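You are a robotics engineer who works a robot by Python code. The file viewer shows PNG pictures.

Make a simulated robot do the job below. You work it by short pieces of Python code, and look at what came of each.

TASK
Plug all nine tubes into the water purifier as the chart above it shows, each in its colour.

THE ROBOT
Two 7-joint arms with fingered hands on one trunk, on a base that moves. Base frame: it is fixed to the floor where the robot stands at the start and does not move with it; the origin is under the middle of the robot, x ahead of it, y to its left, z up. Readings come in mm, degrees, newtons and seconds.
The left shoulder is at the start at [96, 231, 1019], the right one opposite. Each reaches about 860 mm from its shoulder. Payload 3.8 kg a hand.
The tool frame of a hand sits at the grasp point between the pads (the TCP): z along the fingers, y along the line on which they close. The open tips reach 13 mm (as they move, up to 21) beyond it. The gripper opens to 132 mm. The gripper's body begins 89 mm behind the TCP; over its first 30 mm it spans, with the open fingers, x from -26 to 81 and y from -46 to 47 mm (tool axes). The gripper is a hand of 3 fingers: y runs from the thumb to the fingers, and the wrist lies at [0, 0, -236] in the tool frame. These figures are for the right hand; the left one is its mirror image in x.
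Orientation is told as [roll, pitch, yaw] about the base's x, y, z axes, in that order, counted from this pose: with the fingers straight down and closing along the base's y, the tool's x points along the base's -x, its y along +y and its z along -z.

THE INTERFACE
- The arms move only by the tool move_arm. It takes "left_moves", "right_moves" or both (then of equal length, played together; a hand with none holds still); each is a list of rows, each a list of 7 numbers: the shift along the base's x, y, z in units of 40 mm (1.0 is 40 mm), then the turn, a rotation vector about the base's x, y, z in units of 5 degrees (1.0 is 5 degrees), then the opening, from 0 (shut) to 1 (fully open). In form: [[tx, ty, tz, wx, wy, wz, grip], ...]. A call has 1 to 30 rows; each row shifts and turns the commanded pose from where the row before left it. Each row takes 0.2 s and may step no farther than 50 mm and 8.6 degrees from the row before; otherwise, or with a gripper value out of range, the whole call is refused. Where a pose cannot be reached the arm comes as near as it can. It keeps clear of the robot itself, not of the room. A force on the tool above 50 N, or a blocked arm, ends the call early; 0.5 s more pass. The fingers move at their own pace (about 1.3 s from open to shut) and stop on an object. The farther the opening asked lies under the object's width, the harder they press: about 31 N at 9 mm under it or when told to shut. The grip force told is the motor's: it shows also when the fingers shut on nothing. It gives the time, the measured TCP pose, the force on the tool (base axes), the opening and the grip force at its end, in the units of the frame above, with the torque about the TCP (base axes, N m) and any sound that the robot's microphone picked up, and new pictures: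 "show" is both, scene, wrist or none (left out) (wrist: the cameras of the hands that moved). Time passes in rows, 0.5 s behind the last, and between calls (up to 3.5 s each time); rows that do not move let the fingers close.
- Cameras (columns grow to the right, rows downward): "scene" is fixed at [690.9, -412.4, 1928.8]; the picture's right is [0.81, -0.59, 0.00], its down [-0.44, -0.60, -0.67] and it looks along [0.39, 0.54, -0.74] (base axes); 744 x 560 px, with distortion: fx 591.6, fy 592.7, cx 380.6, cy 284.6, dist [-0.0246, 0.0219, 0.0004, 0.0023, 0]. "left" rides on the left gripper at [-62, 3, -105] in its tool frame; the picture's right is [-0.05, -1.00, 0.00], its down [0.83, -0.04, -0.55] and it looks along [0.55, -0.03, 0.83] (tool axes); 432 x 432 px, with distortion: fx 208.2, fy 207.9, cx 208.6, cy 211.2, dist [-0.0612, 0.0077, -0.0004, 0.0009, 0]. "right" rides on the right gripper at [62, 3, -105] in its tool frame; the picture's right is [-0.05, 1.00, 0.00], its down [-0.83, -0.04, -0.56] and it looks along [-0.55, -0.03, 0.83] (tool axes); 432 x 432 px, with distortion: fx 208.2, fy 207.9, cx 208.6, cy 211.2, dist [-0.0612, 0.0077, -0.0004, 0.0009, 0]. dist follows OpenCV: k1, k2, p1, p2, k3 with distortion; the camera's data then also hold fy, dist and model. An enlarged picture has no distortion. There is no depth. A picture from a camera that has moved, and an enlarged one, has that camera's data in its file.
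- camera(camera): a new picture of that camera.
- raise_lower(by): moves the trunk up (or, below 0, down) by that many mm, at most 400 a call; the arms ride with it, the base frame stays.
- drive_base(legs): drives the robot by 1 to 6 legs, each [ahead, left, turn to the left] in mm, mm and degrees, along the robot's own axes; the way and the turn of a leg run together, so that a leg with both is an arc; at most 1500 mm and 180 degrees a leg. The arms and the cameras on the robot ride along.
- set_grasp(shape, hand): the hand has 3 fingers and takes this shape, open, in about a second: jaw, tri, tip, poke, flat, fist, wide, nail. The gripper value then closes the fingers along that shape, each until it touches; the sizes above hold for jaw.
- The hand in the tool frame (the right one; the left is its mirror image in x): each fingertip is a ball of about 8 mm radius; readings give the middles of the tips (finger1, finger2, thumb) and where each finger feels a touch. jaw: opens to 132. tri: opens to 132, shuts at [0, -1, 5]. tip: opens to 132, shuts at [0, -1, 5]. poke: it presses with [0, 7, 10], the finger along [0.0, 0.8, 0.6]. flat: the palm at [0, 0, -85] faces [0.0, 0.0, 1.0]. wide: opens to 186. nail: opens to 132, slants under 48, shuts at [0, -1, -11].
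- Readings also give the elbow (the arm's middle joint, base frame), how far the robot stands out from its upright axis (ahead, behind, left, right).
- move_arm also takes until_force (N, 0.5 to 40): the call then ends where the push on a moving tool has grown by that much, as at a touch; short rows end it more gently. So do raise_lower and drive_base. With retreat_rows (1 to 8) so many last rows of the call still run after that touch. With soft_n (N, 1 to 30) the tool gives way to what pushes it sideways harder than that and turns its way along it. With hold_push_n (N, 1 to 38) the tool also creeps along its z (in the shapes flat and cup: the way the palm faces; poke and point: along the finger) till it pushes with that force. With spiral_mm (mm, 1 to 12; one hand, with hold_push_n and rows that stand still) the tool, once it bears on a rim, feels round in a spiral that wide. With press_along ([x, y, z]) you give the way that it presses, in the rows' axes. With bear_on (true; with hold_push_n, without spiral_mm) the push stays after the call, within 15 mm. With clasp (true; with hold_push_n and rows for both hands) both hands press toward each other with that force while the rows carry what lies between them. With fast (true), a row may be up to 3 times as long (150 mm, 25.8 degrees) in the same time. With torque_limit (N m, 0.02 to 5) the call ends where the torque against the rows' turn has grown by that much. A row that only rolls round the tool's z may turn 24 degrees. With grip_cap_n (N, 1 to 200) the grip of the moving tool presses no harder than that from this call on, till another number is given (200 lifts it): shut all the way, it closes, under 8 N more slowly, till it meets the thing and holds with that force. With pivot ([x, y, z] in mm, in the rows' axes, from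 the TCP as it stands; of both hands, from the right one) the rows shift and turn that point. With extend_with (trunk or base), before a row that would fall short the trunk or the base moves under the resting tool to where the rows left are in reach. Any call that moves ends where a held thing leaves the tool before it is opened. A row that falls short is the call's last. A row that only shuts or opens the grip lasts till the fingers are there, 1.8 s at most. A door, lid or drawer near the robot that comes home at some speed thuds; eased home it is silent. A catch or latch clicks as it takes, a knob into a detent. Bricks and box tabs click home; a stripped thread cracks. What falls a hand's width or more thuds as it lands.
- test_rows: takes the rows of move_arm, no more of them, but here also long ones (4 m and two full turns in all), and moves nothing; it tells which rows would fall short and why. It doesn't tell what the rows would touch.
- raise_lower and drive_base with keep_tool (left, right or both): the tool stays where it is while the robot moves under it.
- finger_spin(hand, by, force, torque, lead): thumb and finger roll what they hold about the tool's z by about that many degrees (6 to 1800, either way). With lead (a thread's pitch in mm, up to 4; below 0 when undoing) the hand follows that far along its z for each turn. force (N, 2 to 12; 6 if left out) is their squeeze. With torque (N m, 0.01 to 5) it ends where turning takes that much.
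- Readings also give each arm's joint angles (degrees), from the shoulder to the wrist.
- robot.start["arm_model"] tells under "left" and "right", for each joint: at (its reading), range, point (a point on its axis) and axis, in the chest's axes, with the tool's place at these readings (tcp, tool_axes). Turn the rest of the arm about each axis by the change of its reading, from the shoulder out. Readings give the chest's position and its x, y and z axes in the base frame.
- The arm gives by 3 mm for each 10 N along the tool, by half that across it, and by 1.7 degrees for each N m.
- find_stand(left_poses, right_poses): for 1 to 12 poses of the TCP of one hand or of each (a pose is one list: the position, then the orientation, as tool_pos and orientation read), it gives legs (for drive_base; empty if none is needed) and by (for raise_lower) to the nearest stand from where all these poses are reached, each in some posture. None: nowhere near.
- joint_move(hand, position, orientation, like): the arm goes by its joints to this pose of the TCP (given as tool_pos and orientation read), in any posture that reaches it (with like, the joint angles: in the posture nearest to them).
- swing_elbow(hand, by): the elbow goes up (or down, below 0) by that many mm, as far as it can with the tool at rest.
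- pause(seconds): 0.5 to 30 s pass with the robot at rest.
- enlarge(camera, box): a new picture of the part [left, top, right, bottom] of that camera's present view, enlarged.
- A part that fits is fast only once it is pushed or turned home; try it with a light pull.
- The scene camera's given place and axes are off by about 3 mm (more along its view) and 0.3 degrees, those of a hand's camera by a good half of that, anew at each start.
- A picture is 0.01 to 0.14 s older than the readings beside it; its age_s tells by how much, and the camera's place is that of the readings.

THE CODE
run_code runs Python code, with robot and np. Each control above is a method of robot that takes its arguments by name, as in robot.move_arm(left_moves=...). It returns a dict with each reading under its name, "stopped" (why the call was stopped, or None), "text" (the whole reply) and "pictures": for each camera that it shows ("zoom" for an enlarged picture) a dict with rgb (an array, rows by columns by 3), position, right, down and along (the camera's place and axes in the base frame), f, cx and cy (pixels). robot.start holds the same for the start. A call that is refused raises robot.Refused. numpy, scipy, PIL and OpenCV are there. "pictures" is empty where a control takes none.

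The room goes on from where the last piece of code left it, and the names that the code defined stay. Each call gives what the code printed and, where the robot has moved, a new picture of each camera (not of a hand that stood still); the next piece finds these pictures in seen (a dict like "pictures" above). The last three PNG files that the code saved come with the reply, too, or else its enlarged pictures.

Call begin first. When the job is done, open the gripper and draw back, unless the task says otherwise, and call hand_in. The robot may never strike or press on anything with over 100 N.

Request:
begin()

```text
The code runs in /workdir/runs/start0.
t: 0.0
left_tool_pos: [521.9, 313.0, 1144.4]
left_orientation: [0.0, 0.1, 0.0]
left_force: [0.3, -0.2, 0.6]
left_ft_torque: [-0.01, 0.0, 0.0]
left_gripper_width: 132.0
left_gripper_force: 0.1
left_shape: jaw
left_fingertips: [[-12.3, 74.7, 4.7], [12.4, 73.7, 4.8], [-0.1, -75.4, 3.5]]
left_joint angles: [169.1, 13.6, 104.2, 61.1, 54.0, 115.2, -134.8]
left_elbow: [319.7, 147.4, 1238.3]
right_tool_pos: [528.7, -148.0, 1069.7]
right_orientation: [0.0, 0.0, -0.1]
right_force: [0.7, 0.6, 0.3]
right_ft_torque: [-0.03, -0.02, 0.0]
right_gripper_width: 131.9
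right_gripper_force: 0.0
right_shape: jaw
right_fingertips: [[12.1, 73.8, 5.5], [-12.6, 74.7, 4.8], [0.6, -75.2, 3.8]]
right_joint angles: [147.4, 59.2, -73.2, 76.1, 113.6, -115.2, -33.9]
right_elbow: [358.6, -352.9, 1167.2]
trunk travel left (down, up): [-297.0, 185.0]
robot x, y, heading: [0.2, 1.3, 0.3]
stands out: [609.0, 290.0, 396.0, 423.0]
chest position: [55.3, -0.9, 998.9]
chest axes: [[0.8416, 0.0, -0.5401], [0.0, 1.0, 0.0], [0.5401, 0.0, 0.8416]]
at 0 s; pictures: scene, right, left
```

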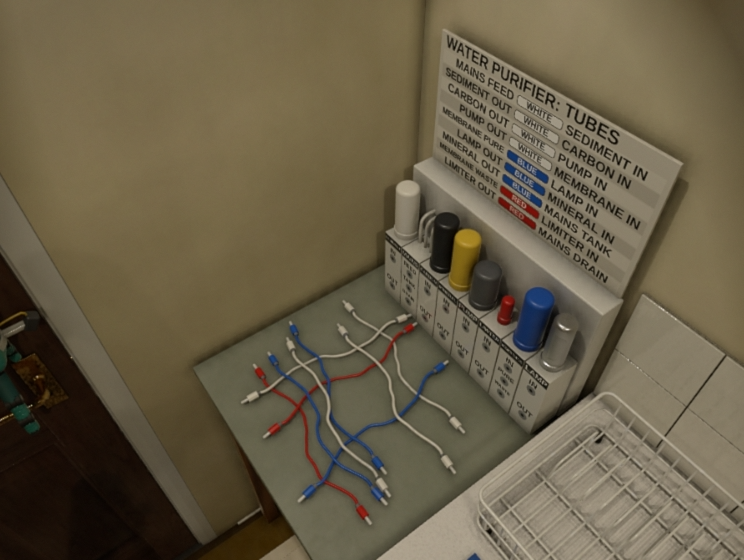

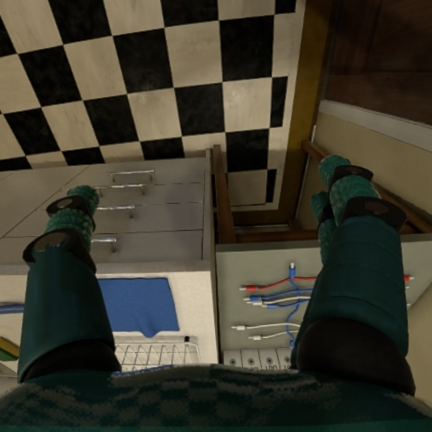

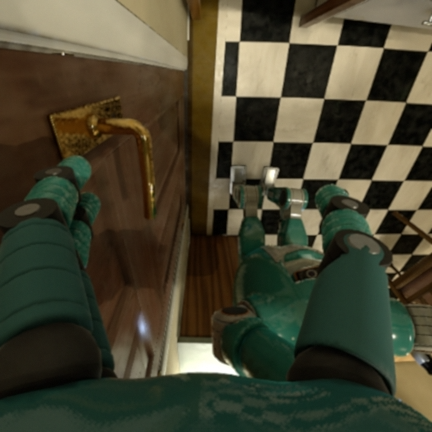

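```python
print(robot.start.keys())
for k,v in robot.start.items():
    if k not in('pictures','text'): print(k, v)
for c,p in robot.start['pictures'].items():
    print(c,{k:v for k,v in p.items() if k!='rgb'})
from PIL import Image
def save(p,name): Image.fromarray(p['rgb'].astype(np.uint8)).save(name)
r=robot.enlarge(camera='scene',box=[420,20,700,300]); save(r['pictures']['zoom'],'a.png')
r=robot.enlarge(camera='scene',box=[370,190,600,440]); save(r['pictures']['zoom'],'b.png')
r=robot.enlarge(camera='scene',box=[220,280,480,540]); save(r['pictures']['zoom'],'c.png')
print({k:v for k,v in r['pictures']['zoom'].items() if k!='rgb'}, r['pictures']['zoom']['rgb'].shape)
```

```text
dict_keys(['stopped', 'text', 't', 'left_tool_pos', 'left_orientation', 'left_force', 'left_ft_torque', 'left_gripper_width', 'left_gripper_force', 'left_shape', 'left_fingertips', 'left_joint angles', 'left_elbow', 'right_tool_pos', 'right_orientation', 'right_force', 'right_ft_torque', 'right_gripper_width', 'right_gripper_force', 'right_shape', 'right_fingertips', 'right_joint angles', 'right_elbow', 'trunk travel left (down, up)', 'robot x, y, heading', 'stands out', 'chest position', 'chest axes', 'pictures', 'arm_model'])
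stopped None
t 0.0
left_tool_pos [521.9, 313.0, 1144.4]
left_orientation [0.0, 0.1, 0.0]
left_force [0.3, -0.2, 0.6]
left_ft_torque [-0.01, 0.0, 0.0]
left_gripper_width 132.0
left_gripper_force 0.1
left_shape jaw
left_fingertips [[-12.3, 74.7, 4.7], [12.4, 73.7, 4.8], [-0.1, -75.4, 3.5]]
left_joint angles [169.1, 13.6, 104.2, 61.1, 54.0, 115.2, -134.8]
left_elbow [319.7, 147.4, 1238.3]
right_tool_pos [528.7, -148.0, 1069.7]
right_orientation [0.0, 0.0, -0.1]
right_force [0.7, 0.6, 0.3]
right_ft_torque [-0.03, -0.02, 0.0]
right_gripper_width 131.9
right_gripper_force 0.0
right_shape jaw
right_fingertips [[12.1, 73.8, 5.5], [-12.6, 74.7, 4.8], [0.6, -75.2, 3.8]]
right_joint angles [147.4, 59.2, -73.2, 76.1, 113.6, -115.2, -33.9]
right_elbow [358.6, -352.9, 1167.2]
trunk travel left (down, up) [-297.0, 185.0]
robot x, y, heading [0.2, 1.3, 0.3]
stands out [609.0, 290.0, 396.0, 423.0]
chest position [55.3, -0.9, 998.9]
chest axes [[0.8416, 0.0, -0.5401], [0.0, 1.0, 0.0], [0.5401, 0.0, 0.8416]]
arm_model {'left': {'at': [169.09, 13.6, 104.18, 61.12, 54.03, 115.16, -134.8], 'range': [[-66.0, 170.0], [-23.0, 147.0], [-147.0, 147.0], [2.0, 144.0], [-164.0, 164.0], [-115.0, 115.0], [-172.0, 172.0]], 'point': [[20.0, 173.9, 0.0], [23.9, 231.0, 38.6], [42.1, 197.2, 127.4], [92.2, 145.6, 343.3], [123.2, 184.0, 429.9], [186.4, 313.0, 572.6], [216.0, 313.0, 526.2]], 'axis': [[0.0, -0.9553, -0.2955], [-0.9819, -0.056, 0.1809], [-0.189, 0.3494, -0.9177], [-0.9491, 0.1748, 0.262], [-0.3119, -0.6373, -0.7047], [-0.5929, 0.7101, -0.3797], [-0.5393, 0.0, 0.8421]], 'slides': [False, False, False, False, False, False, False], 'tcp': [313.8, 313.0, 373.5], 'tool_axes': [[-0.8421, 0.0007, -0.5393], [0.0006, 1.0, 0.0004], [0.5393, 0.0, -0.8421]]}, 'right': {'at': [147.39, 59.2, -73.24, 76.14, 113.61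, -115.17, -33.87], 'range': [[-66.0, 170.0], [-23.0, 147.0], [-147.0, 147.0], [2.0, 144.0], [-164.0, 164.0], [-115.0, 115.0], [-172.0, 172.0]], 'point': [[20.0, -173.9, 0.0], [31.0, -231.8, 35.9], [69.7, -275.8, 112.9], [163.1, -352.2, 305.9], [192.5, -300.0, 385.6], [232.1, -148.1, 513.4], [261.8, -148.1, 467.1]], 'axis': [[0.0, -0.9553, 0.2955], [0.8423, -0.1593, -0.5149], [0.4004, -0.4545, 0.7957], [-0.9106, -0.1002, 0.4011], [0.1955, 0.7505, 0.6313], [0.6984, -0.5585, 0.4476], [0.54, 0.0007, -0.8417]], 'slides': [False, False, False, False, False, False, False], 'tcp': [359.7, -148.0, 314.4], 'tool_axes': [[-0.8417, 0.0014, -0.54], [0.0008, 1.0, 0.0013], [0.54, 0.0007, -0.8417]]}}
scene {'position': array([ 690.9, -412.4, 1928.8]), 'right': array([ 0.8062, -0.5916,  0.    ]), 'down': array([-0.4408, -0.6006, -0.667 ]), 'along': array([ 0.3946,  0.5378, -0.745 ]), 'f': 591.6, 'cx': 380.6, 'cy': 284.6, 'fy': 592.7, 'dist': array([-0.0246,  0.0219,  0.0004,  0.0023,  0.    ]), 'model': 'radial', 'age_s': 0.019}
right {'position': array([ 467. , -145. , 1174.3]), 'right': array([0.0549, 0.9985, 0.0021]), 'down': array([ 0.8307, -0.0468,  0.5548]), 'along': array([ 0.5541, -0.0287, -0.832 ]), 'f': 208.2, 'cx': 208.6, 'cy': 211.2, 'fy': 207.9, 'dist': array([-0.0612,  0.0077, -0.0004,  0.0009,  0.    ]), 'model': 'radial', 'age_s': 0.02}
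left {'position': array([ 583. ,  316.7, 1250.1]), 'right': array([ 5.180e-02, -9.987e-01, -2.000e-04]), 'down': array([-0.8307, -0.0432,  0.5549]), 'along': array([-0.5542, -0.0286, -0.8318]), 'f': 208.2, 'cx': 208.6, 'cy': 211.2, 'fy': 207.9, 'dist': array([-0.0612,  0.0077, -0.0004,  0.0009,  0.    ]), 'model': 'radial', 'age_s': 0.029}
{'position': array([ 690.9, -412.4, 1928.8]), 'right': array([ 0.8062, -0.5916,  0.    ]), 'down': array([-0.4408, -0.6006, -0.667 ]), 'along': array([ 0.3946,  0.5378, -0.745 ]), 'f': 1279.5, 'cx': 439.5, 'cy': 9.8, 'age_s': 0.019} (564, 744, 3)
at 0 s; pictures: a.png, b.png, c.png
```

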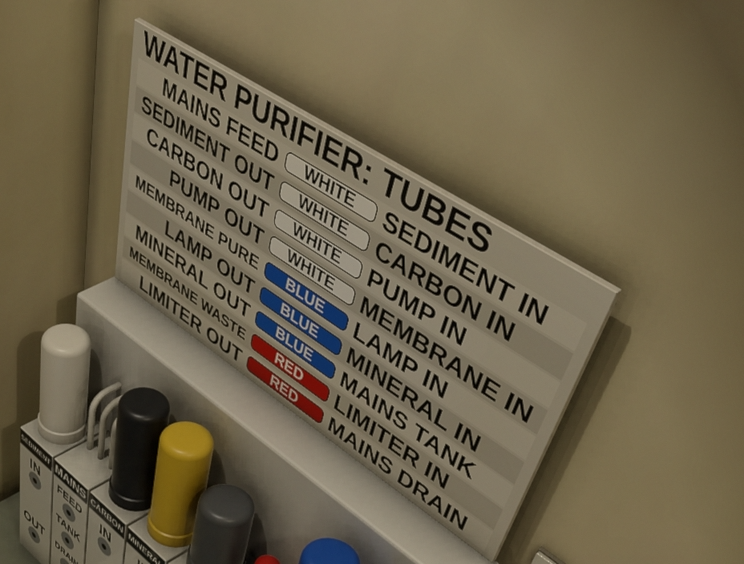

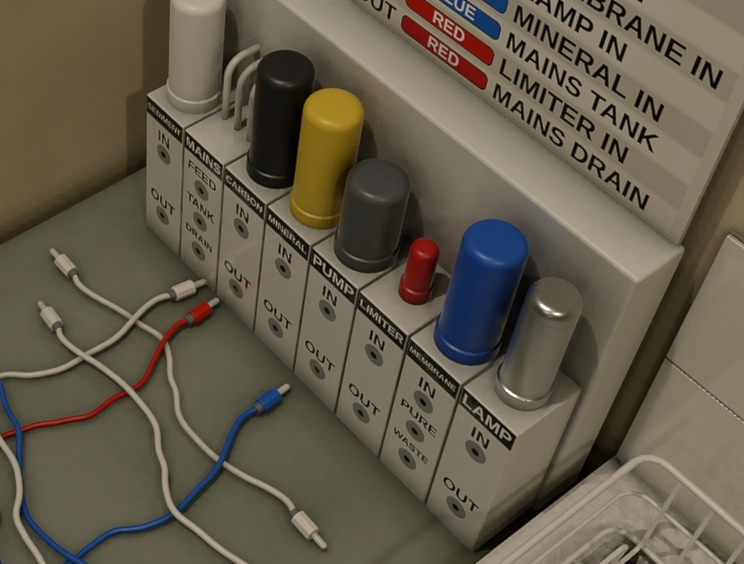

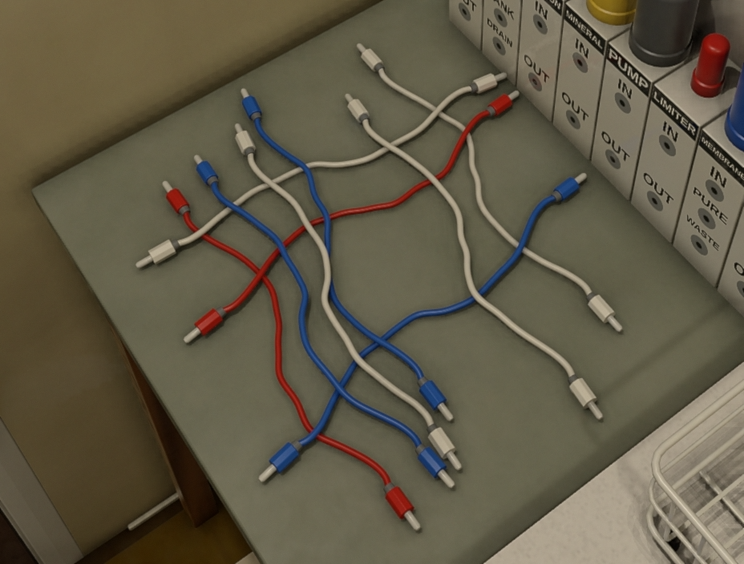

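```python
import cv2, time
from scipy.spatial.transform import Rotation as Rot
np.set_printoptions(precision=1,suppress=True,linewidth=150)
def K_of(p): return np.array([[p['f'],0,p['cx']],[0,p.get('fy',p['f']),p['cy']],[0,0,1.]])
def D_of(p): return np.array(p['dist'],float) if 'dist' in p else np.zeros(5)
def ray(p,uv):
    n=cv2.undistortPoints(np.array([[uv]],float),K_of(p),D_of(p))[0,0]
    d=n[0]*np.array(p['right'])+n[1]*np.array(p['down'])+np.array(p['along'])
    return np.array(p['position'],float),d/np.linalg.norm(d)
def onplane(p,uv,val,ax=2):
    o,d=ray(p,uv); return o+d*(val-o[ax])/d[ax]
def proj(p,X):
    X=np.atleast_2d(np.array(X,float))-p['position']
    C=np.stack([X@p['right'],X@p['down'],X@p['along']],1)
    uv,_=cv2.projectPoints(C,np.zeros(3),np.zeros(3),K_of(p),D_of(p))
    return uv[:,0].squeeze()
def tri(*obs):
    A=np.zeros((3,3));b=np.zeros(3);rs=[ray(p,uv) for p,uv in obs]
    for o,d in rs:
        M=np.eye(3)-np.outer(d,d);A+=M;b+=M@o
    X=np.linalg.solve(A,b)
    return X,[round(float(np.linalg.norm(np.cross(X-o,d))),1) for o,d in rs]
def zoom(cam,box,name=None):
    p=robot.enlarge(camera=cam,box=box)['pictures']['zoom']
    if name: save(p,name)
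    return p
zr=zoom('right',[200,230,344,374],'a.png')
zs=zoom('scene',[330,440,430,535],'b.png')
zs2=zoom('scene',[460,330,580,430],'c.png')
S0=robot.start['pictures']['scene'];R0_=robot.start['pictures']['right']
print(tri((S0,(369,524)),(R0_,(240,288))))
print(tri((S0,(194,367)),(R0_,(430,240))))
print(zr['rgb'].shape,zr['f'],zs['rgb'].shape,zs['f'])
```

```text
(array([900.3, -91.9, 864.3]), [0.6, 0.6])
(array([806.3, 399.8, 829.9]), [27.4, 27.4])
(432, 432, 3) 580.7 (564, 744, 3) 3492.9
at 0 s; pictures: a.png, b.png, c.png
```

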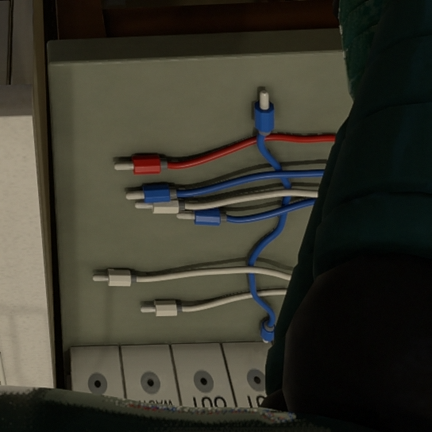

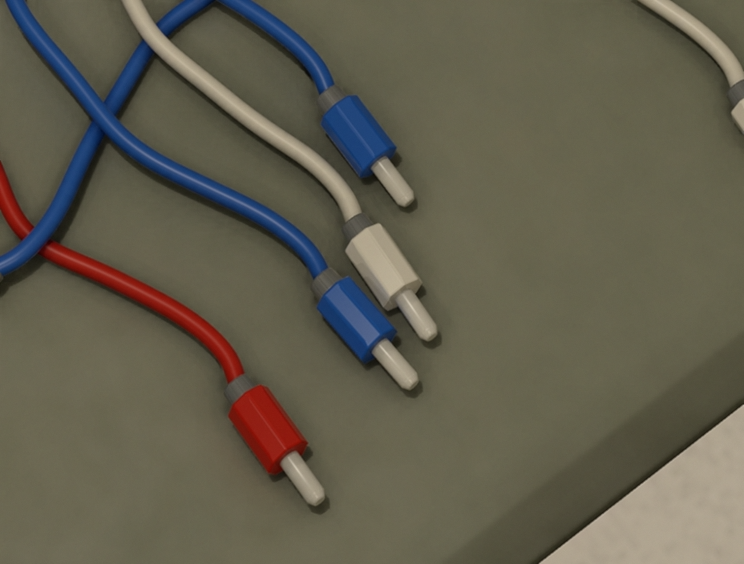

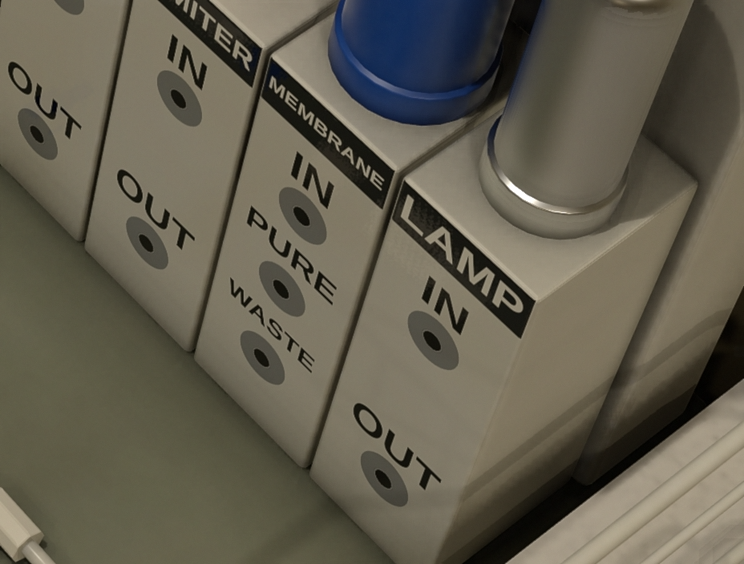

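```python
def c2s(u,v): # zoom c coordinates
    return (u,v)
zc=zoom('scene',[220,280,480,540]); zb=zoom('scene',[370,190,600,440])
print(tri((zs,(318,499)),(zr,(117,167))))
print(tri((zs,(412,382)),(zr,(127,197))))
print(tri((zs,(409,200)),(zr,(180,216))))
print(tri((zc,(600,417)),(zr,(95,277))))
print(tri((zc,(621,330)),(zr,(143,310))))
print('ports')
print(tri((zs2,(383,478)),(zr,(97,383))))
print(tri((zs2,(262,357)),(zr,(150,382))))
print(tri((zs2,(146,243)),(zr,(203,381))))
print('base',tri((zs2,(308,467)),(zr,(120,346))),tri((zs2,(193,352)),(zr,(171,344))))
for n,uv in dict(corner=(33,189),far=(400,0),edge=(255,560)).items(): print(n,onplane(zc,uv,855))
for n,uv in dict(a=(147,220),b=(476,550)).items(): print(n,onplane(zb,uv,855))
```

```text
(array([903.1, -92.6, 864.8]), [0.8, 0.8])
(array([946.7, -81.8, 865.2]), [0.2, 0.2])
(array([981.2, -32.5, 863.6]), [1.5, 1.5])
(array([1086.3, -109.2,  864.2]), [0.2, 0.2])
(array([1155.9,  -57.2,  865.6]), [1.2, 1.2])
ports
(array([1258.2, -107.4,  896.9]), [0.9, 0.9])
(array([1258.3,  -47.1,  897.1]), [0.5, 0.5])
(array([1257.5,   12.9,  897.6]), [0.3, 0.3])
base (array([1260.8,  -76.4,  858.7]), [0.3, 0.3]) (array([1261. ,  -15.6,  857.7]), [0.3, 0.3])
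corner [789.2 409.4 855. ]
far [1232.4  401.3  855. ]
edge [783.3 -32.7 855. ]
a [1263.6  348.4  855. ]
b [1265.7 -135.   855. ]
at 0 s; pictures: 008_zoom.png, 009_zoom.png
```

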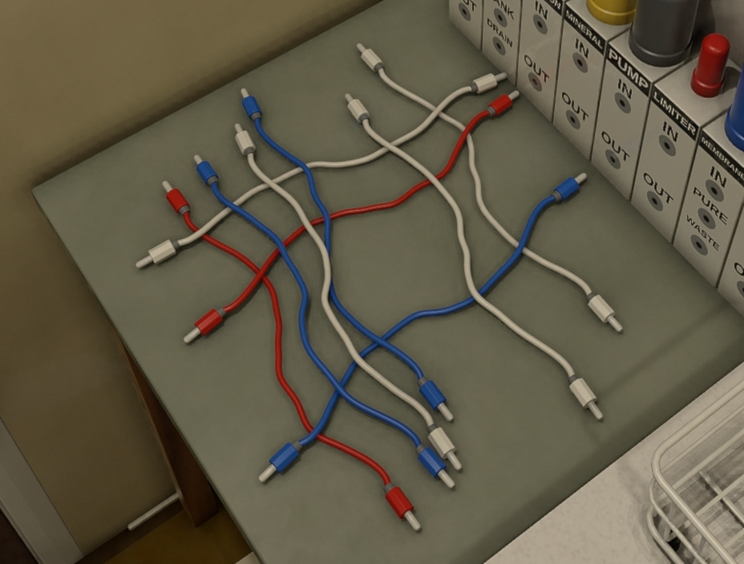

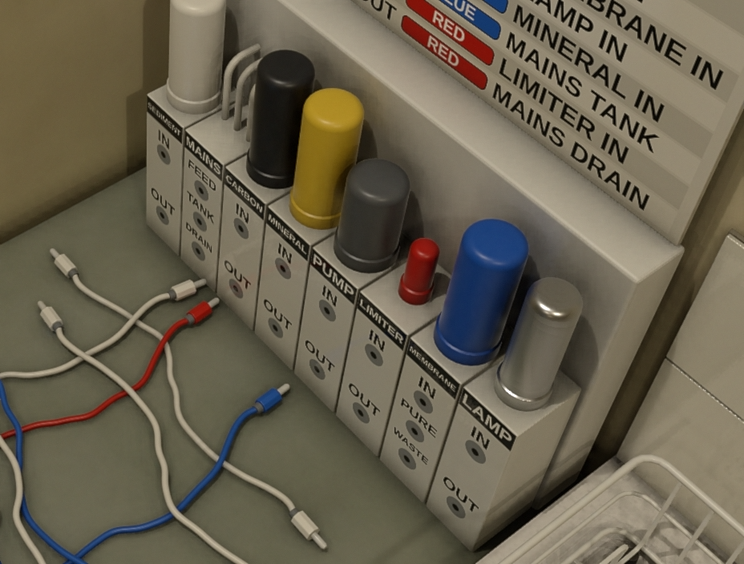

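```python
ims=[]
for sh in ['tri','tip','nail']:
    r=robot.set_grasp(shape=sh,hand='right'); print(sh,r['right_fingertips'],r['right_gripper_width'])
    row=[]
    for g in [0.3,0.12]:
        r=robot.move_arm(right_moves=[[0,0,0,0,0,0,g]]*2,show='wrist'); print(' ',g,r['right_fingertips'],r['right_gripper_width'],r['t'])
        row.append(r['pictures']['right']['rgb'])
    ims.append(np.vstack(row))
Image.fromarray(np.hstack(ims)).save('a.png')
print(r['text'])
```

```text
tri [[12.1, 73.8, 5.5], [-12.6, 74.7, 4.8], [0.6, -75.2, 3.8]] 131.9
  0.3 [[11.7, 27.5, 4.9], [-12.2, 26.7, 5.0], [-0.7, -28.4, 3.9]] 39.0 3.5
  0.12 [[11.8, 15.4, 5.2], [-11.9, 15.4, 4.6], [-0.2, -16.0, 3.8]] 15.0 5.0
tip [[11.5, 71.9, 6.7], [-12.2, 72.2, 5.9], [0.1, -73.1, 5.6]] 132.0
  0.3 [[12.3, 27.0, 4.2], [-12.4, 26.4, 4.9], [0.4, -28.3, 3.8]] 38.0 8.4
  0.12 [[11.8, 16.2, 4.6], [-11.1, 16.3, 5.4], [0.3, -15.9, 4.3]] 15.2 9.8
nail [[11.5, 71.9, 5.5], [-12.0, 72.5, 5.9], [0.0, -73.0, 5.1]] 124.0
  0.3 [[12.0, 28.4, -10.7], [-12.4, 28.5, -11.1], [0.1, -28.8, -12.0]] 39.6 13.6
  0.12 [[11.7, 15.4, -11.4], [-11.8, 14.5, -10.7], [0.6, -15.0, -10.9]] 14.1 15.2
t: 15.2
left_tool_pos: [521.9, 313.0, 1144.4]
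left_orientation: [0.0, 0.1, 0.0]
left_force: [-0.3, 0.0, 0.4]
left_mean force: [-0.12, 0.1, -0.01]
left_ft_torque: [-0.03, 0.01, 0.02]
left_gripper_width: 132.0
left_gripper_force: 0.1
left_shape: jaw
left_fingertips: [[-12.3, 74.7, 4.7], [12.4, 73.7, 4.8], [-0.1, -75.4, 3.5]]
left_joint angles: [169.1, 13.6, 104.2, 61.1, 54.0, 115.2, -134.8]
left_elbow: [319.7, 147.4, 1238.3]
right_tool_pos: [528.7, -148.0, 1069.6]
right_orientation: [0.0, 0.0, -0.1]
right_force: [0.0, -0.5, -0.4]
right_mean force: [0.03, 0.09, -0.1]
right_ft_torque: [0.01, -0.01, -0.02]
right_gripper_width: 14.1
right_gripper_force: 0.1
right_shape: nail
right_fingertips: [[11.7, 15.4, -11.4], [-11.8, 14.5, -10.7], [0.6, -15.0, -10.9]]
right_joint angles: [147.4, 59.2, -73.2, 76.1, 113.6, -115.2, -33.9]
right_elbow: [358.6, -352.9, 1167.2]
right joints allow a turn about the tool's z of: [210.0, -130.0]
trunk travel left (down, up): [-297.0, 185.0]
robot x, y, heading: [0.2, 1.3, 0.3]
stands out: [609.0, 290.0, 396.0, 423.0]
chest position: [55.3, -0.9, 998.9]
chest axes: [[0.8416, 0.0, -0.5401], [0.0, 1.0, 0.0], [0.5401, 0.0, 0.8416]]
at 15 s; pictures: scene, right, a.png
```

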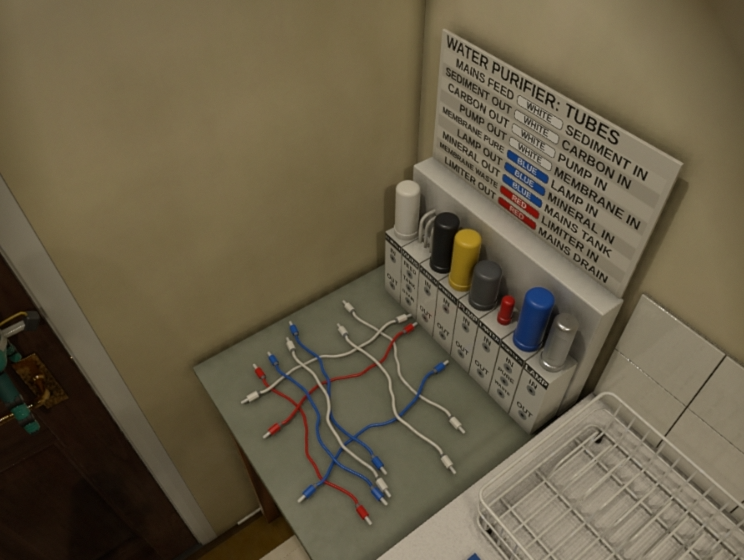

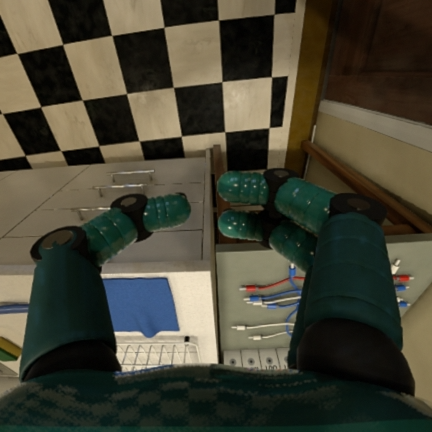

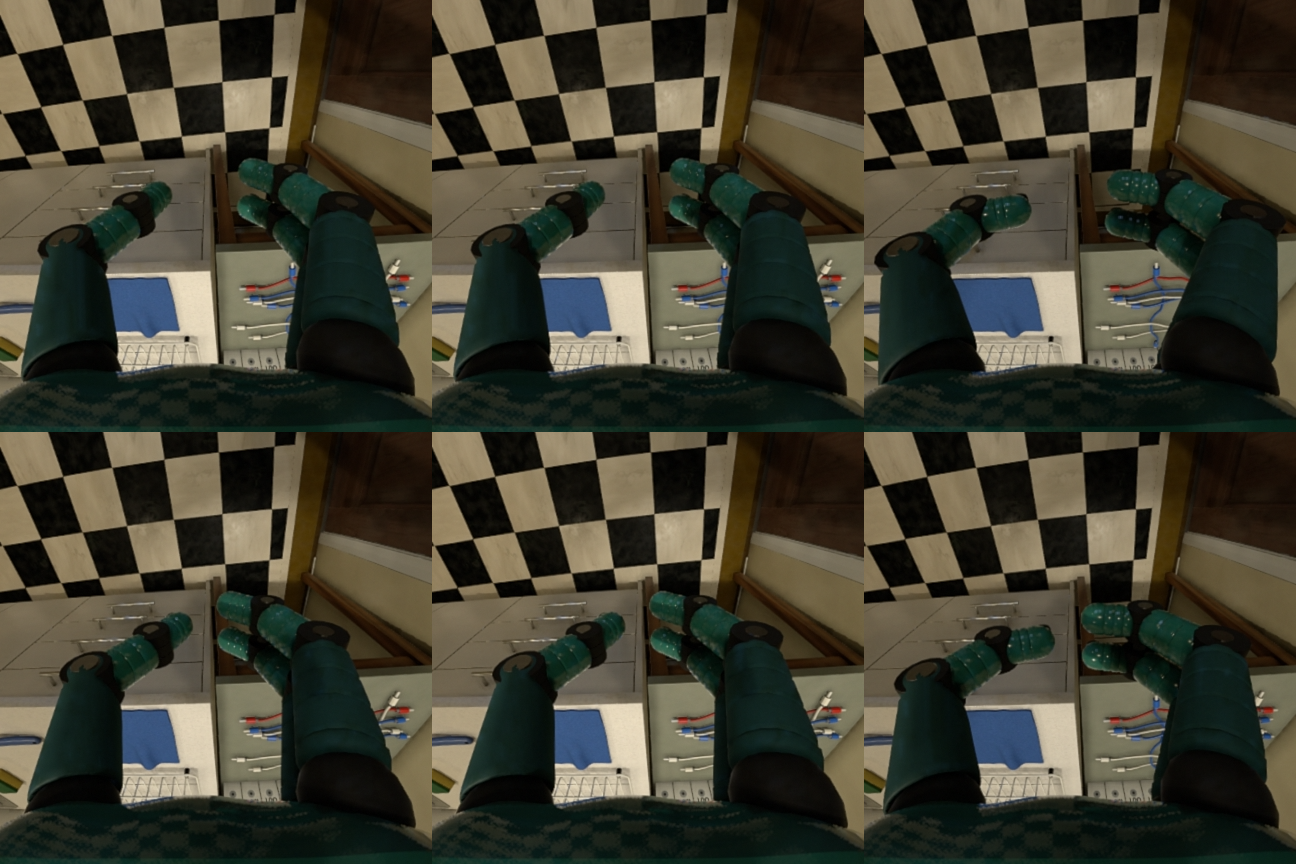

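```python
for n,uv in dict(tip=(319,503),front=(288,460),rear=(247,398),col=(237,381),l=(252,448),r=(291,420),pl=(293,483),pr=(311,471)).items(): print(n,onplane(zs,uv,865))
L0=robot.start['pictures']['left']
print('handle',tri((S0,(18,315)),(L0,(95,124))))
def brief(r,h='right'):
    print('t',r['t'],'stop',r['stopped'],'|',h,r[h+'_tool_pos'],r[h+'_orientation'],'F',r[h+'_force'],'w',r[h+'_gripper_width'],r[h+'_gripper_force'],'q',r[h+'_joint angles'],'el',r[h+'_elbow'])
r=robot.set_grasp(shape='tip',hand='right')
r=robot.move_arm(left_moves=[[0,0,0,0,0,0,0.2]]+[[0,-0.6,-0.3,0,0,0,0.2]]*4,right_moves=[[0,0,0,0,0,0,0.3]]*5); brief(r,'left')
r=robot.raise_lower(by=150); print(r['text'])
```

```text
tip [902.4 -94.7 865. ]
front [902.3 -78.8 865. ]
rear [903.1 -56.  865. ]
col [903.6 -49.9 865. ]
l [895.6 -69.4 865. ]
r [910.1 -69.4 865. ]
pl [899.6 -85.2 865. ]
pr [906.  -85.5 865. ]
handle (array([ 590.6,  291.8, 1299.4]), [2.7, 2.7])
t 19.4 stop None | left [522.6, 216.4, 1095.5] [0.1, 0.0, 0.0] F [-0.1, 0.1, 0.1] w 27.1 0.1 q [168.4, -2.7, 106.7, 74.6, 59.4, 112.6, -130.3] el [301.0, 63.5, 1206.0]
t: 22.4
left_tool_pos: [520.4, 216.5, 1244.0]
left_orientation: [0.3, 0.0, 0.0]
left_force: [0.0, -0.1, 0.0]
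left_ft_torque: [0.05, -0.06, 0.03]
left_gripper_width: 27.1
left_gripper_force: 0.1
left_shape: jaw
left_fingertips: [[-12.0, 21.7, 4.4], [11.6, 20.4, 4.7], [0.1, -22.5, 3.2]]
left_joint angles: [147.2, -0.1, 107.2, 62.5, 67.2, 115.0, -124.6]
left_elbow: [287.4, 88.8, 1344.5]
right_tool_pos: [529.0, -148.1, 1217.9]
right_orientation: [-0.1, 0.2, 0.0]
right_force: [0.3, 0.0, -0.5]
right_ft_torque: [0.01, 0.01, 0.0]
right_gripper_width: 38.7
right_gripper_force: 0.2
right_shape: tip
right_fingertips: [[11.6, 27.8, 5.0], [-11.8, 27.9, 5.0], [0.8, -29.2, 4.3]]
right_joint angles: [128.2, 49.9, -70.5, 62.9, 108.3, -115.4, -42.9]
right_elbow: [327.2, -321.3, 1319.2]
trunk travel left (down, up): [-447.0, 35.0]
robot x, y, heading: [0.2, 1.3, 0.3]
stands out: [609.0, 280.0, 314.0, 393.0]
chest position: [12.6, -0.1, 1149.7]
chest axes: [[0.9597, 0.0, -0.2809], [0.0, 1.0, 0.0], [0.2809, 0.0, 0.9597]]
at 22 s; pictures: scene, right, left
```

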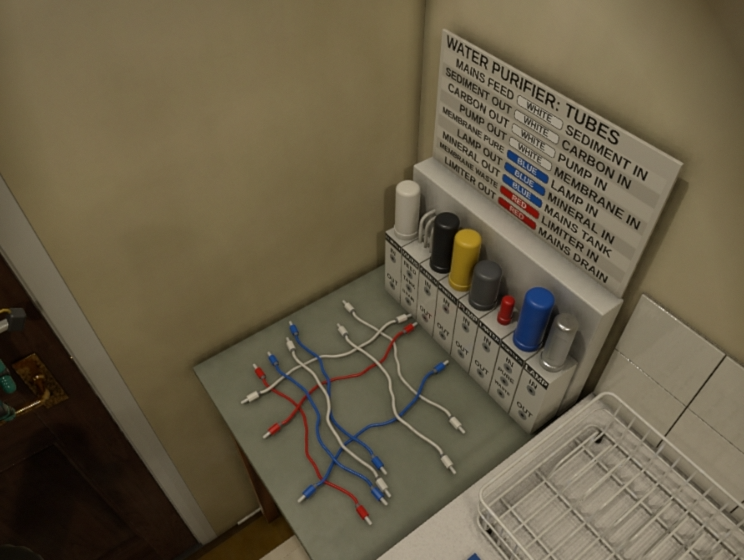

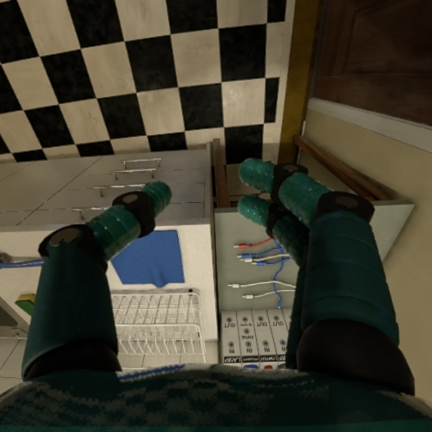

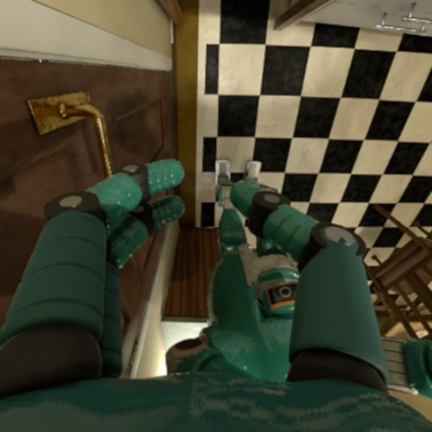

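```python
from scipy.optimize import least_squares
AM=robot.start['arm_model']
RB=np.diag([-1.,1,-1])
def ori2R(o): return Rot.from_euler('xyz',o,degrees=True).as_matrix()@RB
def R2ori(R): return Rot.from_matrix(R@RB.T).as_euler('xyz',degrees=True)
def rodr(a,t):
    K=np.array([[0,-a[2],a[1]],[a[2],0,-a[0]],[-a[1],a[0],0]]);return np.eye(3)+np.sin(t)*K+(1-np.cos(t))*K@K
for h in AM:
    AM[h]['A']=[np.array(a)/np.linalg.norm(a) for a in AM[h]['axis']];AM[h]['P']=np.array(AM[h]['point'])
def fk(h,q,full=False):
    m=AM[h];R=np.eye(3);t=np.zeros(3);pts=[];axs=[]
    for i in range(7):
        pts.append(R@m['P'][i]+t);axs.append(R@m['A'][i])
        Ri=rodr(m['A'][i],np.radians(q[i]-m['at'][i]))
        t=t+R@(m['P'][i]-Ri@m['P'][i]);R=R@Ri
    p=R@np.array(m['tcp'])+t;Rt=R@np.array(m['tool_axes']).T
    return (p,Rt,np.array(pts),np.array(axs)) if full else (p,Rt)
def chest(r): return np.array(r['chest position']),np.array(r['chest axes']).T
cp,cR=chest(r)
for h in ['left','right']:
    p,Rt,pts,_=fk(h,r[h+'_joint angles'],True);print(cp+cR@p,R2ori(cR@Rt),r[h+'_tool_pos']);print((cR@pts.T).T+cp)
for q in [[0,10,0,10,0,0,0],[0,10,0,90,0,0,0],[-20,10,0,60,0,0,0],[0,15,0,30,0,0,0],[20,15,0,40,0,0,0]]:
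    p,Rt,pts,_=fk('left',q,True);print(q,cp+cR@p,R2ori(cR@Rt),cp+cR@pts[3],cp+cR@pts[5])
_=zoom('scene',[240,320,380,450],'a.png');_=zoom('scene',[320,295,460,425],'b.png');_=zoom('scene',[285,400,425,530],'c.png')
```

```text
[ 522.2  216.9 1246. ] [ 0.2 -0.1 -0.1] [520.4, 216.5, 1244.0]
[[  31.8  173.8 1144.1]
 [  52.5  231.8 1175.4]
 [ 118.9  181.3 1224.4]
 [ 288.2   88.9 1345. ]
 [ 370.7  112.3 1396. ]
 [ 521.7  215.8 1482.4]
 [ 521.7  216.1 1427.3]]
[ 528.9 -148.3 1219. ] [-0.1  0.3 -0.1] [529.0, -148.1, 1217.9]
[[  31.8 -174.  1144.1]
 [  56.  -233.3 1169.8]
 [ 135.3 -268.4 1212.9]
 [ 328.3 -322.7 1320.6]
 [ 405.  -281.8 1369.4]
 [ 530.1 -147.9 1455.4]
 [ 529.8 -148.  1400.4]]
[0, 10, 0, 10, 0, 0, 0] [-114.9  391.   311.3] [ -6.6   9.6 -92.8] [-29.  298.8 831.1] [-89.9 350.7 542.9]
[0, 10, 0, 90, 0, 0, 0] [475.3 303.9 653.1] [ 73.4   9.6 -92.8] [-29.  298.8 831.1] [248.5 304.  719.5]
[-20, 10, 0, 60, 0, 0, 0] [ 51.5 386.6 382.6] [ 24.   10.7 -90.6] [-139.6  295.7  873.8] [-45.1 347.6 594.8]
[0, 15, 0, 30, 0, 0, 0] [ 74.9 449.8 326.7] [ 13.1  14.4 -94.3] [-27.3 326.3 836.9] [ 17.  396.9 549.7]
[20, 15, 0, 40, 0, 0, 0] [441.4 387.9 434.4] [ 42.9  14.3 -95.1] [ 91.7 317.2 832.8] [277.2 359.7 602. ]
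at 22 s; pictures: a.png, b.png, c.png
```

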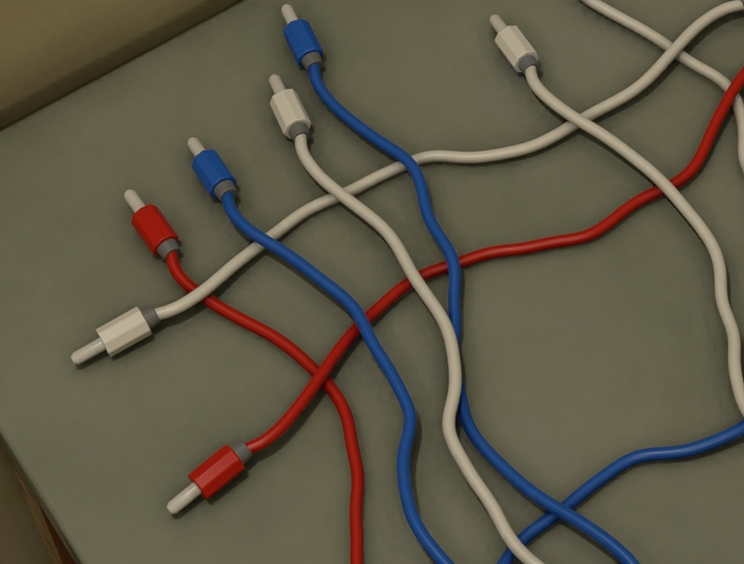

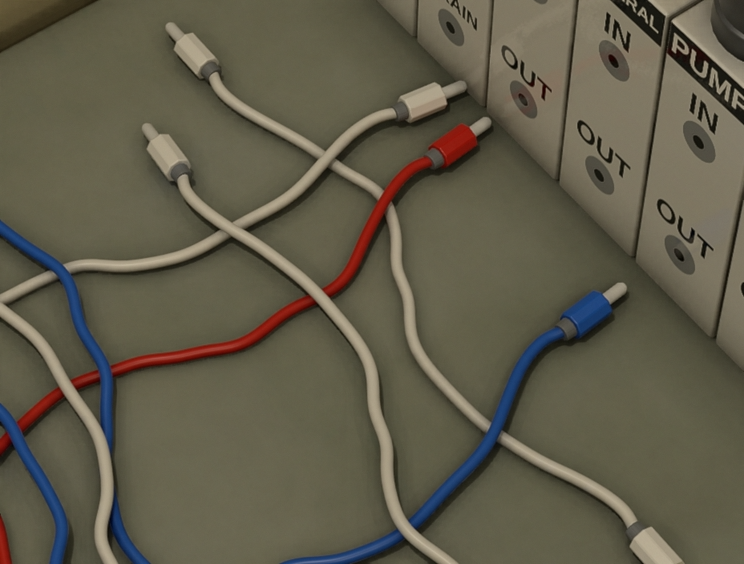

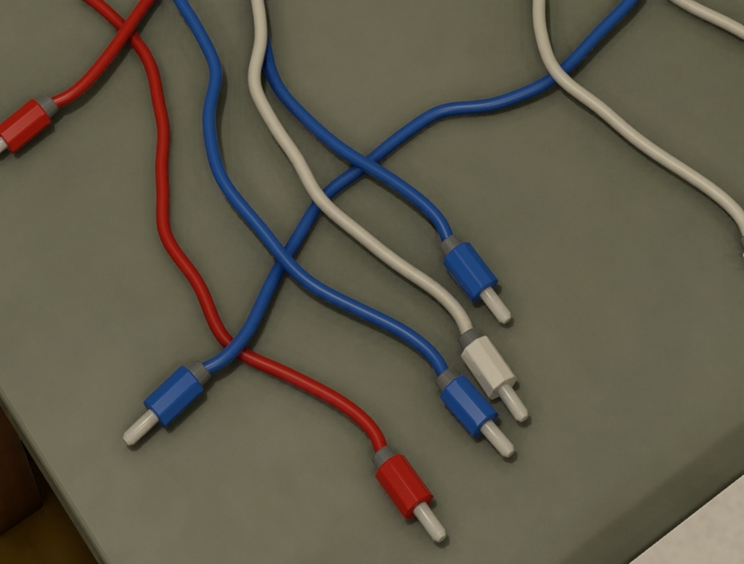

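```python
def ik(h,p,R,q0,iters=60,margin=3,qpref=None):
    lo,hi=np.array(AM[h]['range']).T;lo=lo+margin;hi=hi-margin
    q=np.clip(np.array(q0,float),lo,hi)
    for it in range(iters):
        pp,Rt,pts,axs=fk(h,q,True)
        e=np.r_[(p-pp)/300,Rot.from_matrix(R@Rt.T).as_rotvec()]
        if np.linalg.norm(e)<5e-4: break
        J=np.vstack([np.cross(axs,pp-pts).T/300,axs.T])
        free=np.ones(7,bool)
        for k in range(3):
            Jf=J*free
            dq=np.degrees(Jf.T@np.linalg.solve(Jf@Jf.T+2e-3*np.eye(6),e))
            bad=((q<=lo+1e-6)&(dq<0))|((q>=hi-1e-6)&(dq>0))
            if not bad.any():break
            free&=~bad
        s=np.abs(dq).max()
        if s>20:dq*=20/s
        q=np.clip(q+dq,lo,hi)
    return q,np.linalg.norm(e)*300
def Rz(a): return Rot.from_euler('z',a,degrees=True).as_matrix()
def Ry(a): return Rot.from_euler('y',a,degrees=True).as_matrix()
def Rx(a): return Rot.from_euler('x',a,degrees=True).as_matrix()
def Rhand(yaw,tilt): return Rz(yaw)@Ry(-tilt)@RB
print(Rhand(0,15)[:,2]*100)
def stand(x,y,hd,lvl=1150):
    f=(lvl-999)/151; cx=55.3+f*(12.6-55.3); pit=32.7+f*(16.3-32.7)
    return np.array([x,y,0])+Rz(hd)@np.array([cx,0,lvl]),Rz(hd)@Ry(pit)
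tests=[((1240,y,z),0,15) for y in(-107,313) for z in (897,990)]+[((830,230,865),-180,12),((830,0,865),-180,12),((900,-80,865),-90,12),((1150,-60,865),-90,12),((900,320,865),90,12),((1150,320,865),90,12),((900,320,865),-180,12),((1000,-100,865),-180,12)]
seeds=[[100,50,-70,70,100,-100,-40],[70,50,-60,60,100,-80,0],[70,40,-60,80,90,-80,100]]
t0=time.time()
for lvl in (1080,1150):
  for (x,y,hd) in [(560,50,0),(560,50,25),(560,50,45),(540,50,60),(520,50,45),(560,100,30),(560,0,45)]:
    c,CR=stand(x,y,hd,lvl);out=[]
    for p,yaw,tl in tests:
        best=min((ik('right',CR.T@(np.array(p)-c),CR.T@Rhand(yaw,tl),s) for s in seeds),key=lambda a:a[1])
        out.append('%3d'%best[0][3] if best[1]<1 else 'x%2d'%min(99,best[1]))
    print(lvl,x,y,hd,out)
print(time.time()-t0)
```

```text
[ 25.9   0.  -96.6]
1080 560 50 0 [' 68', ' 62', 'x99', 'x99', ' 90', '132', '132', ' 70', ' 76', 'x58', ' 47', '105']
1080 560 50 25 [' 97', ' 93', 'x 6', 'x17', '113', 'x47', 'x49', '101', '102', ' 53', ' 84', '128']
1080 560 50 45 ['110', '105', ' 68', ' 62', '131', 'x87', 'x85', '116', '122', ' 85', '107', '139']
1080 540 50 60 ['x12', 'x23', ' 82', ' 77', 'x 4', 'x99', 'x99', '118', '134', ' 96', '119', 'x65']
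1080 520 50 45 ['100', ' 95', ' 55', ' 48', '128', 'x61', 'x55', '108', '118', ' 75', '101', '130']
1080 560 100 30 ['101', ' 96', ' 55', ' 49', '128', 'x68', 'x53', '108', '118', ' 75', '102', '130']
1080 560 0 45 ['111', '105', ' 52', ' 45', '121', 'x76', 'x64', '114', '111', ' 74', ' 95', '139']
1150 560 50 0 [' 59', ' 58', 'x99', 'x99', ' 85', '126', '127', ' 60', ' 70', 'x80', ' 36', ' 99']
1150 560 50 25 [' 93', ' 92', 'x27', 'x27', '108', 'x23', 'x25', ' 95', ' 96', ' 39', ' 77', '122']
1150 560 50 45 ['107', '106', ' 59', ' 58', '126', 'x82', 'x60', '112', '116', ' 77', '100', '135']
1150 540 50 60 ['107', '106', ' 75', ' 75', '137', 'x92', 'x83', '115', '128', ' 90', '114', '135']
1150 520 50 45 [' 97', ' 96', ' 43', ' 43', '122', 'x46', 'x33', '102', '112', ' 66', ' 95', '126']
1150 560 100 30 [' 97', ' 96', ' 44', ' 43', '123', 'x58', 'x51', '103', '112', ' 66', ' 96', '126']
1150 560 0 45 ['107', '106', ' 40', ' 39', '115', 'x59', 'x63', '109', '105', ' 64', ' 88', '134']
12.757914066314697
at 22 s; pictures: none, as the robot has not moved
```

```python
L1=seen['left'];Rr=seen['right']
print('handle base',tri((L0,(95,124)),(L1,(64,110))),'bend',tri((L0,(143,130)),(L1,(98,113))))
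print('wall foot',onplane(L1,(197,150),0),onplane(L1,(175,150),0),'feet',onplane(L1,(223,161),30),onplane(L1,(254,161),30),'chair',onplane(L1,(365,262),0),onplane(L1,(393,213),0))
print('counter corner',tri((R0_,(210,262)),(Rr,(210,224))),'table corner',tri((R0_,(217,248)),(Rr,(216,210))),'table leg',tri((R0_,(217,146)),(Rr,(216,140))))
print('drawer handle',tri((R0_,(117,240)),(Rr,(134,206))))
qa=np.array(r['left_joint angles'])
for qb in ([15,3,0,25,0,0,0],[10,3,30,30,0,0,-60]):
  for s in np.linspace(0,1,7):
    p,Rt,pts,_=fk('left',qa+(np.array(qb)-qa)*s,True);print(cp+cR@p,cp+cR@pts[3],cp+cR@pts[5],R2ori(cR@Rt))
  print()
```

```text
handle base (array([ 535.1,  433.8, 1023.4]), [0.4, 0.4]) bend (array([ 531.2,  383.2, 1022.9]), [0.3, 0.3])
wall foot [163.5 281.7   0. ] [156.5 426.1   0. ] feet [108.4 107.8  30. ] [120.1 -96.3  30. ] chair [ -821.7 -1359.      0. ] [ -249.6 -1322.3     0. ]
counter corner (array([ 831.3, -160.9,  840. ]), [0.2, 0.2]) table corner (array([ 774.4, -142.6,  853.9]), [0.9, 0.9]) table leg (array([ 786.4, -118.7,   83.5]), [2.5, 2.5])
drawer handle (array([ 780. , -381.2,  807.1]), [2.7, 2.7])
[ 522.2  216.9 1246. ] [ 288.2   88.9 1345. ] [ 521.7  215.8 1482.4] [ 0.2 -0.1 -0.1]
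[ 571.9  382.1 1187. ] [ 348.8  117.5 1245.5] [ 595.2  233.4 1369.2] [ 38.  -11.8  23.5]
[ 621.8  470.7 1174. ] [ 368.6  150.9 1131.8] [ 642.1  238.8 1215.2] [ 78.5 -28.9  10.6]
[ 709.1  453.  1101. ] [ 344.8  185.5 1018.3] [ 638.7  241.2 1023. ] [110.6 -20.5 -25.9]
[750.7 370.1 876. ] [279.2 216.8 919.6] [558.3 246.5 816.1] [104.7   0.8 -57.1]
[606.7 290.9 552.7] [179.  240.9 849.9] [389.1 254.2 637.4] [ 68.8   7.5 -83.3]
[239.4 260.  317.8] [ 56.6 254.1 820.3] [146.5 258.6 535.1] [ 23.    2.3 -94.5]

[ 522.2  216.9 1246. ] [ 288.2   88.9 1345. ] [ 521.7  215.8 1482.4] [ 0.2 -0.1 -0.1]
[ 570.6  377.9 1148.3] [ 351.2  119.2 1238.6] [ 603.1  244.3 1340.5] [35.6 -1.6 15.9]
[ 602.1  492.  1090. ] [ 368.4  156.3 1117.9] [ 640.4  271.4 1165.6] [71.3 -3.8 11.1]
[651.9 530.  998. ] [ 337.3  195.2 1000.2] [616.5 298.  969.7] [96.9  9.  -7.6]
[662.8 507.1 800.3] [261.8 230.6 902.6] [517.2 322.3 776.8] [ 96.9  34.  -34.4]
[522.4 457.3 528.4] [152.4 257.5 839.6] [340.2 339.1 621.6] [ 54.8  46.8 -84.2]
[183.7 404.2 328.1] [ 24.5 271.7 821.1] [102.3 340.7 540.7] [   8.3   24.6 -122.7]
at 22 s; pictures: none, as the robot has not moved
```

```python
r=robot.drive_base(legs=[[0,-300,0]]);print(r['stopped'],r['robot x, y, heading'],r['left_tool_pos'])
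cp,cR=chest(r)
qb=[12,3,0,22,0,0,0]
p,Rt=fk('left',qb);P=cp+cR@p;O=R2ori(cR@Rt);print(P,O)
try:
    r=robot.joint_move(hand='left',position=P.tolist(),orientation=O.tolist(),like=qb);print(r['text'])
except robot.Refused as e: print('refused',e)
```

```text
None [-2.5, -298.7, -0.2] [521.1, -83.8, 1245.7]
[170.5 -30.9 301.5] [ 17.2   2.4 -93.9]
t: 33.3
left_tool_pos: [168.3, -32.2, 301.3]
left_orientation: [17.4, 2.2, -94.0]
left_force: [1.0, -0.6, -0.5]
left_ft_torque: [-0.01, -0.03, 0.01]
left_gripper_width: 27.1
left_gripper_force: 0.0
left_shape: jaw
left_fingertips: [[-12.0, 21.7, 4.4], [11.6, 20.4, 4.7], [0.1, -22.5, 3.2]]
left_joint angles: [11.9, 2.9, 0.1, 22.2, -11.9, 0.1, 11.6]
left_elbow: [39.3, -43.5, 818.4]
right_tool_pos: [527.0, -448.2, 1219.7]
right_orientation: [0.0, 0.2, -0.3]
right_force: [0.4, 0.1, -1.1]
right_ft_torque: [0.01, 0.0, -0.02]
right_gripper_width: 38.7
right_gripper_force: 0.0
right_shape: tip
right_fingertips: [[11.6, 27.8, 5.0], [-11.8, 27.9, 5.0], [0.8, -29.2, 4.3]]
right_joint angles: [128.4, 49.9, -70.8, 62.9, 108.5, -115.3, -43.0]
right_elbow: [328.2, -621.8, 1321.1]
trunk travel left (down, up): [-445.0, 37.0]
robot x, y, heading: [-2.5, -298.4, -0.2]
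stands out: [581.0, 280.0, 310.0, 393.0]
chest position: [11.8, -299.3, 1148.7]
chest axes: [[0.9598, -0.0029, -0.2807], [0.003, 1.0, 0.0], [0.2807, -0.0009, 0.9598]]
at 33 s; pictures: scene, right, left
```

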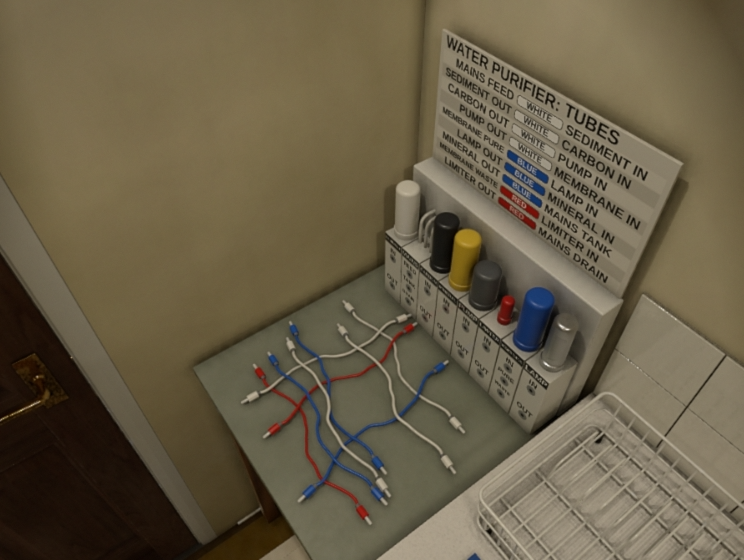

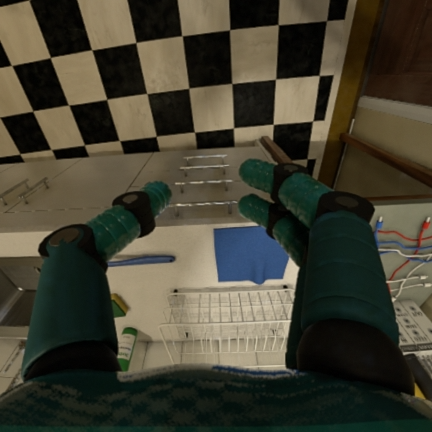

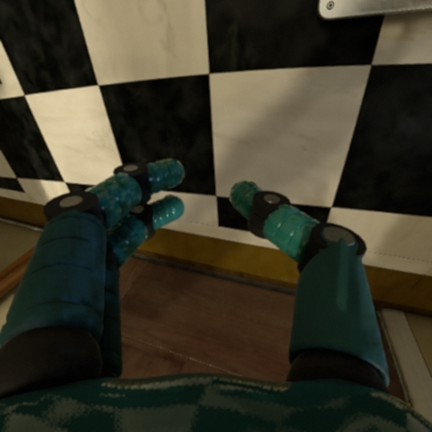

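```python
ST={'r':r,'g':{'right':0.3,'left':0.2}}
def upd(r): ST['r']=r; return r
def pose(h='right'):
    r=ST['r'];return np.array(r[h+'_tool_pos']),ori2R(r[h+'_orientation'])
def rows_to(p0,R0,p1,R1,g,step=30,astep=7,n=None):
    d=np.array(p1,float)-p0;w=np.degrees(Rot.from_matrix(R1@R0.T).as_rotvec())
    if n is None:n=max(1,int(np.ceil(np.linalg.norm(d)/step)),int(np.ceil(np.linalg.norm(w)/astep)))
    return [list(d/n/40)+list(w/n/5)+[g] for _ in range(n)]
def run(rows,h='right',**kw):
    for i in range(0,len(rows),30):
        r=upd(robot.move_arm(**{h+'_moves':[[float(x) for x in a] for a in rows[i:i+30]]},**kw))
        if r['stopped']:break
    ST['g'][h]=rows[-1][6]
    return r
def goto(p=None,R=None,g=None,h='right',step=30,astep=7,v=True,**kw):
    p0,R0=pose(h);p=p0 if p is None else p;R=R0 if R is None else R;g=ST['g'][h] if g is None else g
    r=run(rows_to(p0,R0,p,R,g,step,astep),h,**kw)
    if v or r['stopped']:brief(r,h)
    return r
goto(pose('left')[0]+[-120,0,10],h='left')
goto([350,-600,1130],Rhand(-45,0))
print(ST['r']['stands out'])
r=upd(robot.drive_base(legs=[[300,300,0],[0,0,45]]));print(r['stopped'],r['robot x, y, heading'],r['stands out'],r['left_tool_pos']);brief(r)
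```

```text
t 34.8 stop None | left [50.3, -29.2, 313.1] [17.5, 2.2, -94.1] F [-0.3, 0.2, 0.2] w 27.1 0.0 q [-5.8, 1.9, -0.9, 35.5, -13.3, 3.9, 9.3] el [-60.6, -45.6, 831.4]
t 37.0 stop None | right [349.1, -598.9, 1130.3] [-0.1, -0.1, -44.9] F [0.2, 1.2, 0.2] w 38.7 0.1 q [130.3, 97.2, -84.0, 120.4, 121.1, -100.7, 7.6] el [156.8, -811.0, 1296.6]
[411.0, 280.0, 310.0, 588.0]
None [293.3, 7.5, 44.4] [411.0, 280.0, 310.0, 587.0] [144.2, 233.7, 312.6]
t 42.1 stop None | right [756.2, 35.4, 1129.8] [-0.3, -0.2, -0.5] F [-0.4, -0.3, -0.6] w 38.7 0.1 q [130.3, 97.0, -84.1, 120.3, 121.2, -100.8, 7.5] el [764.0, -253.3, 1296.8]
at 42 s; pictures: scene, right, left
```

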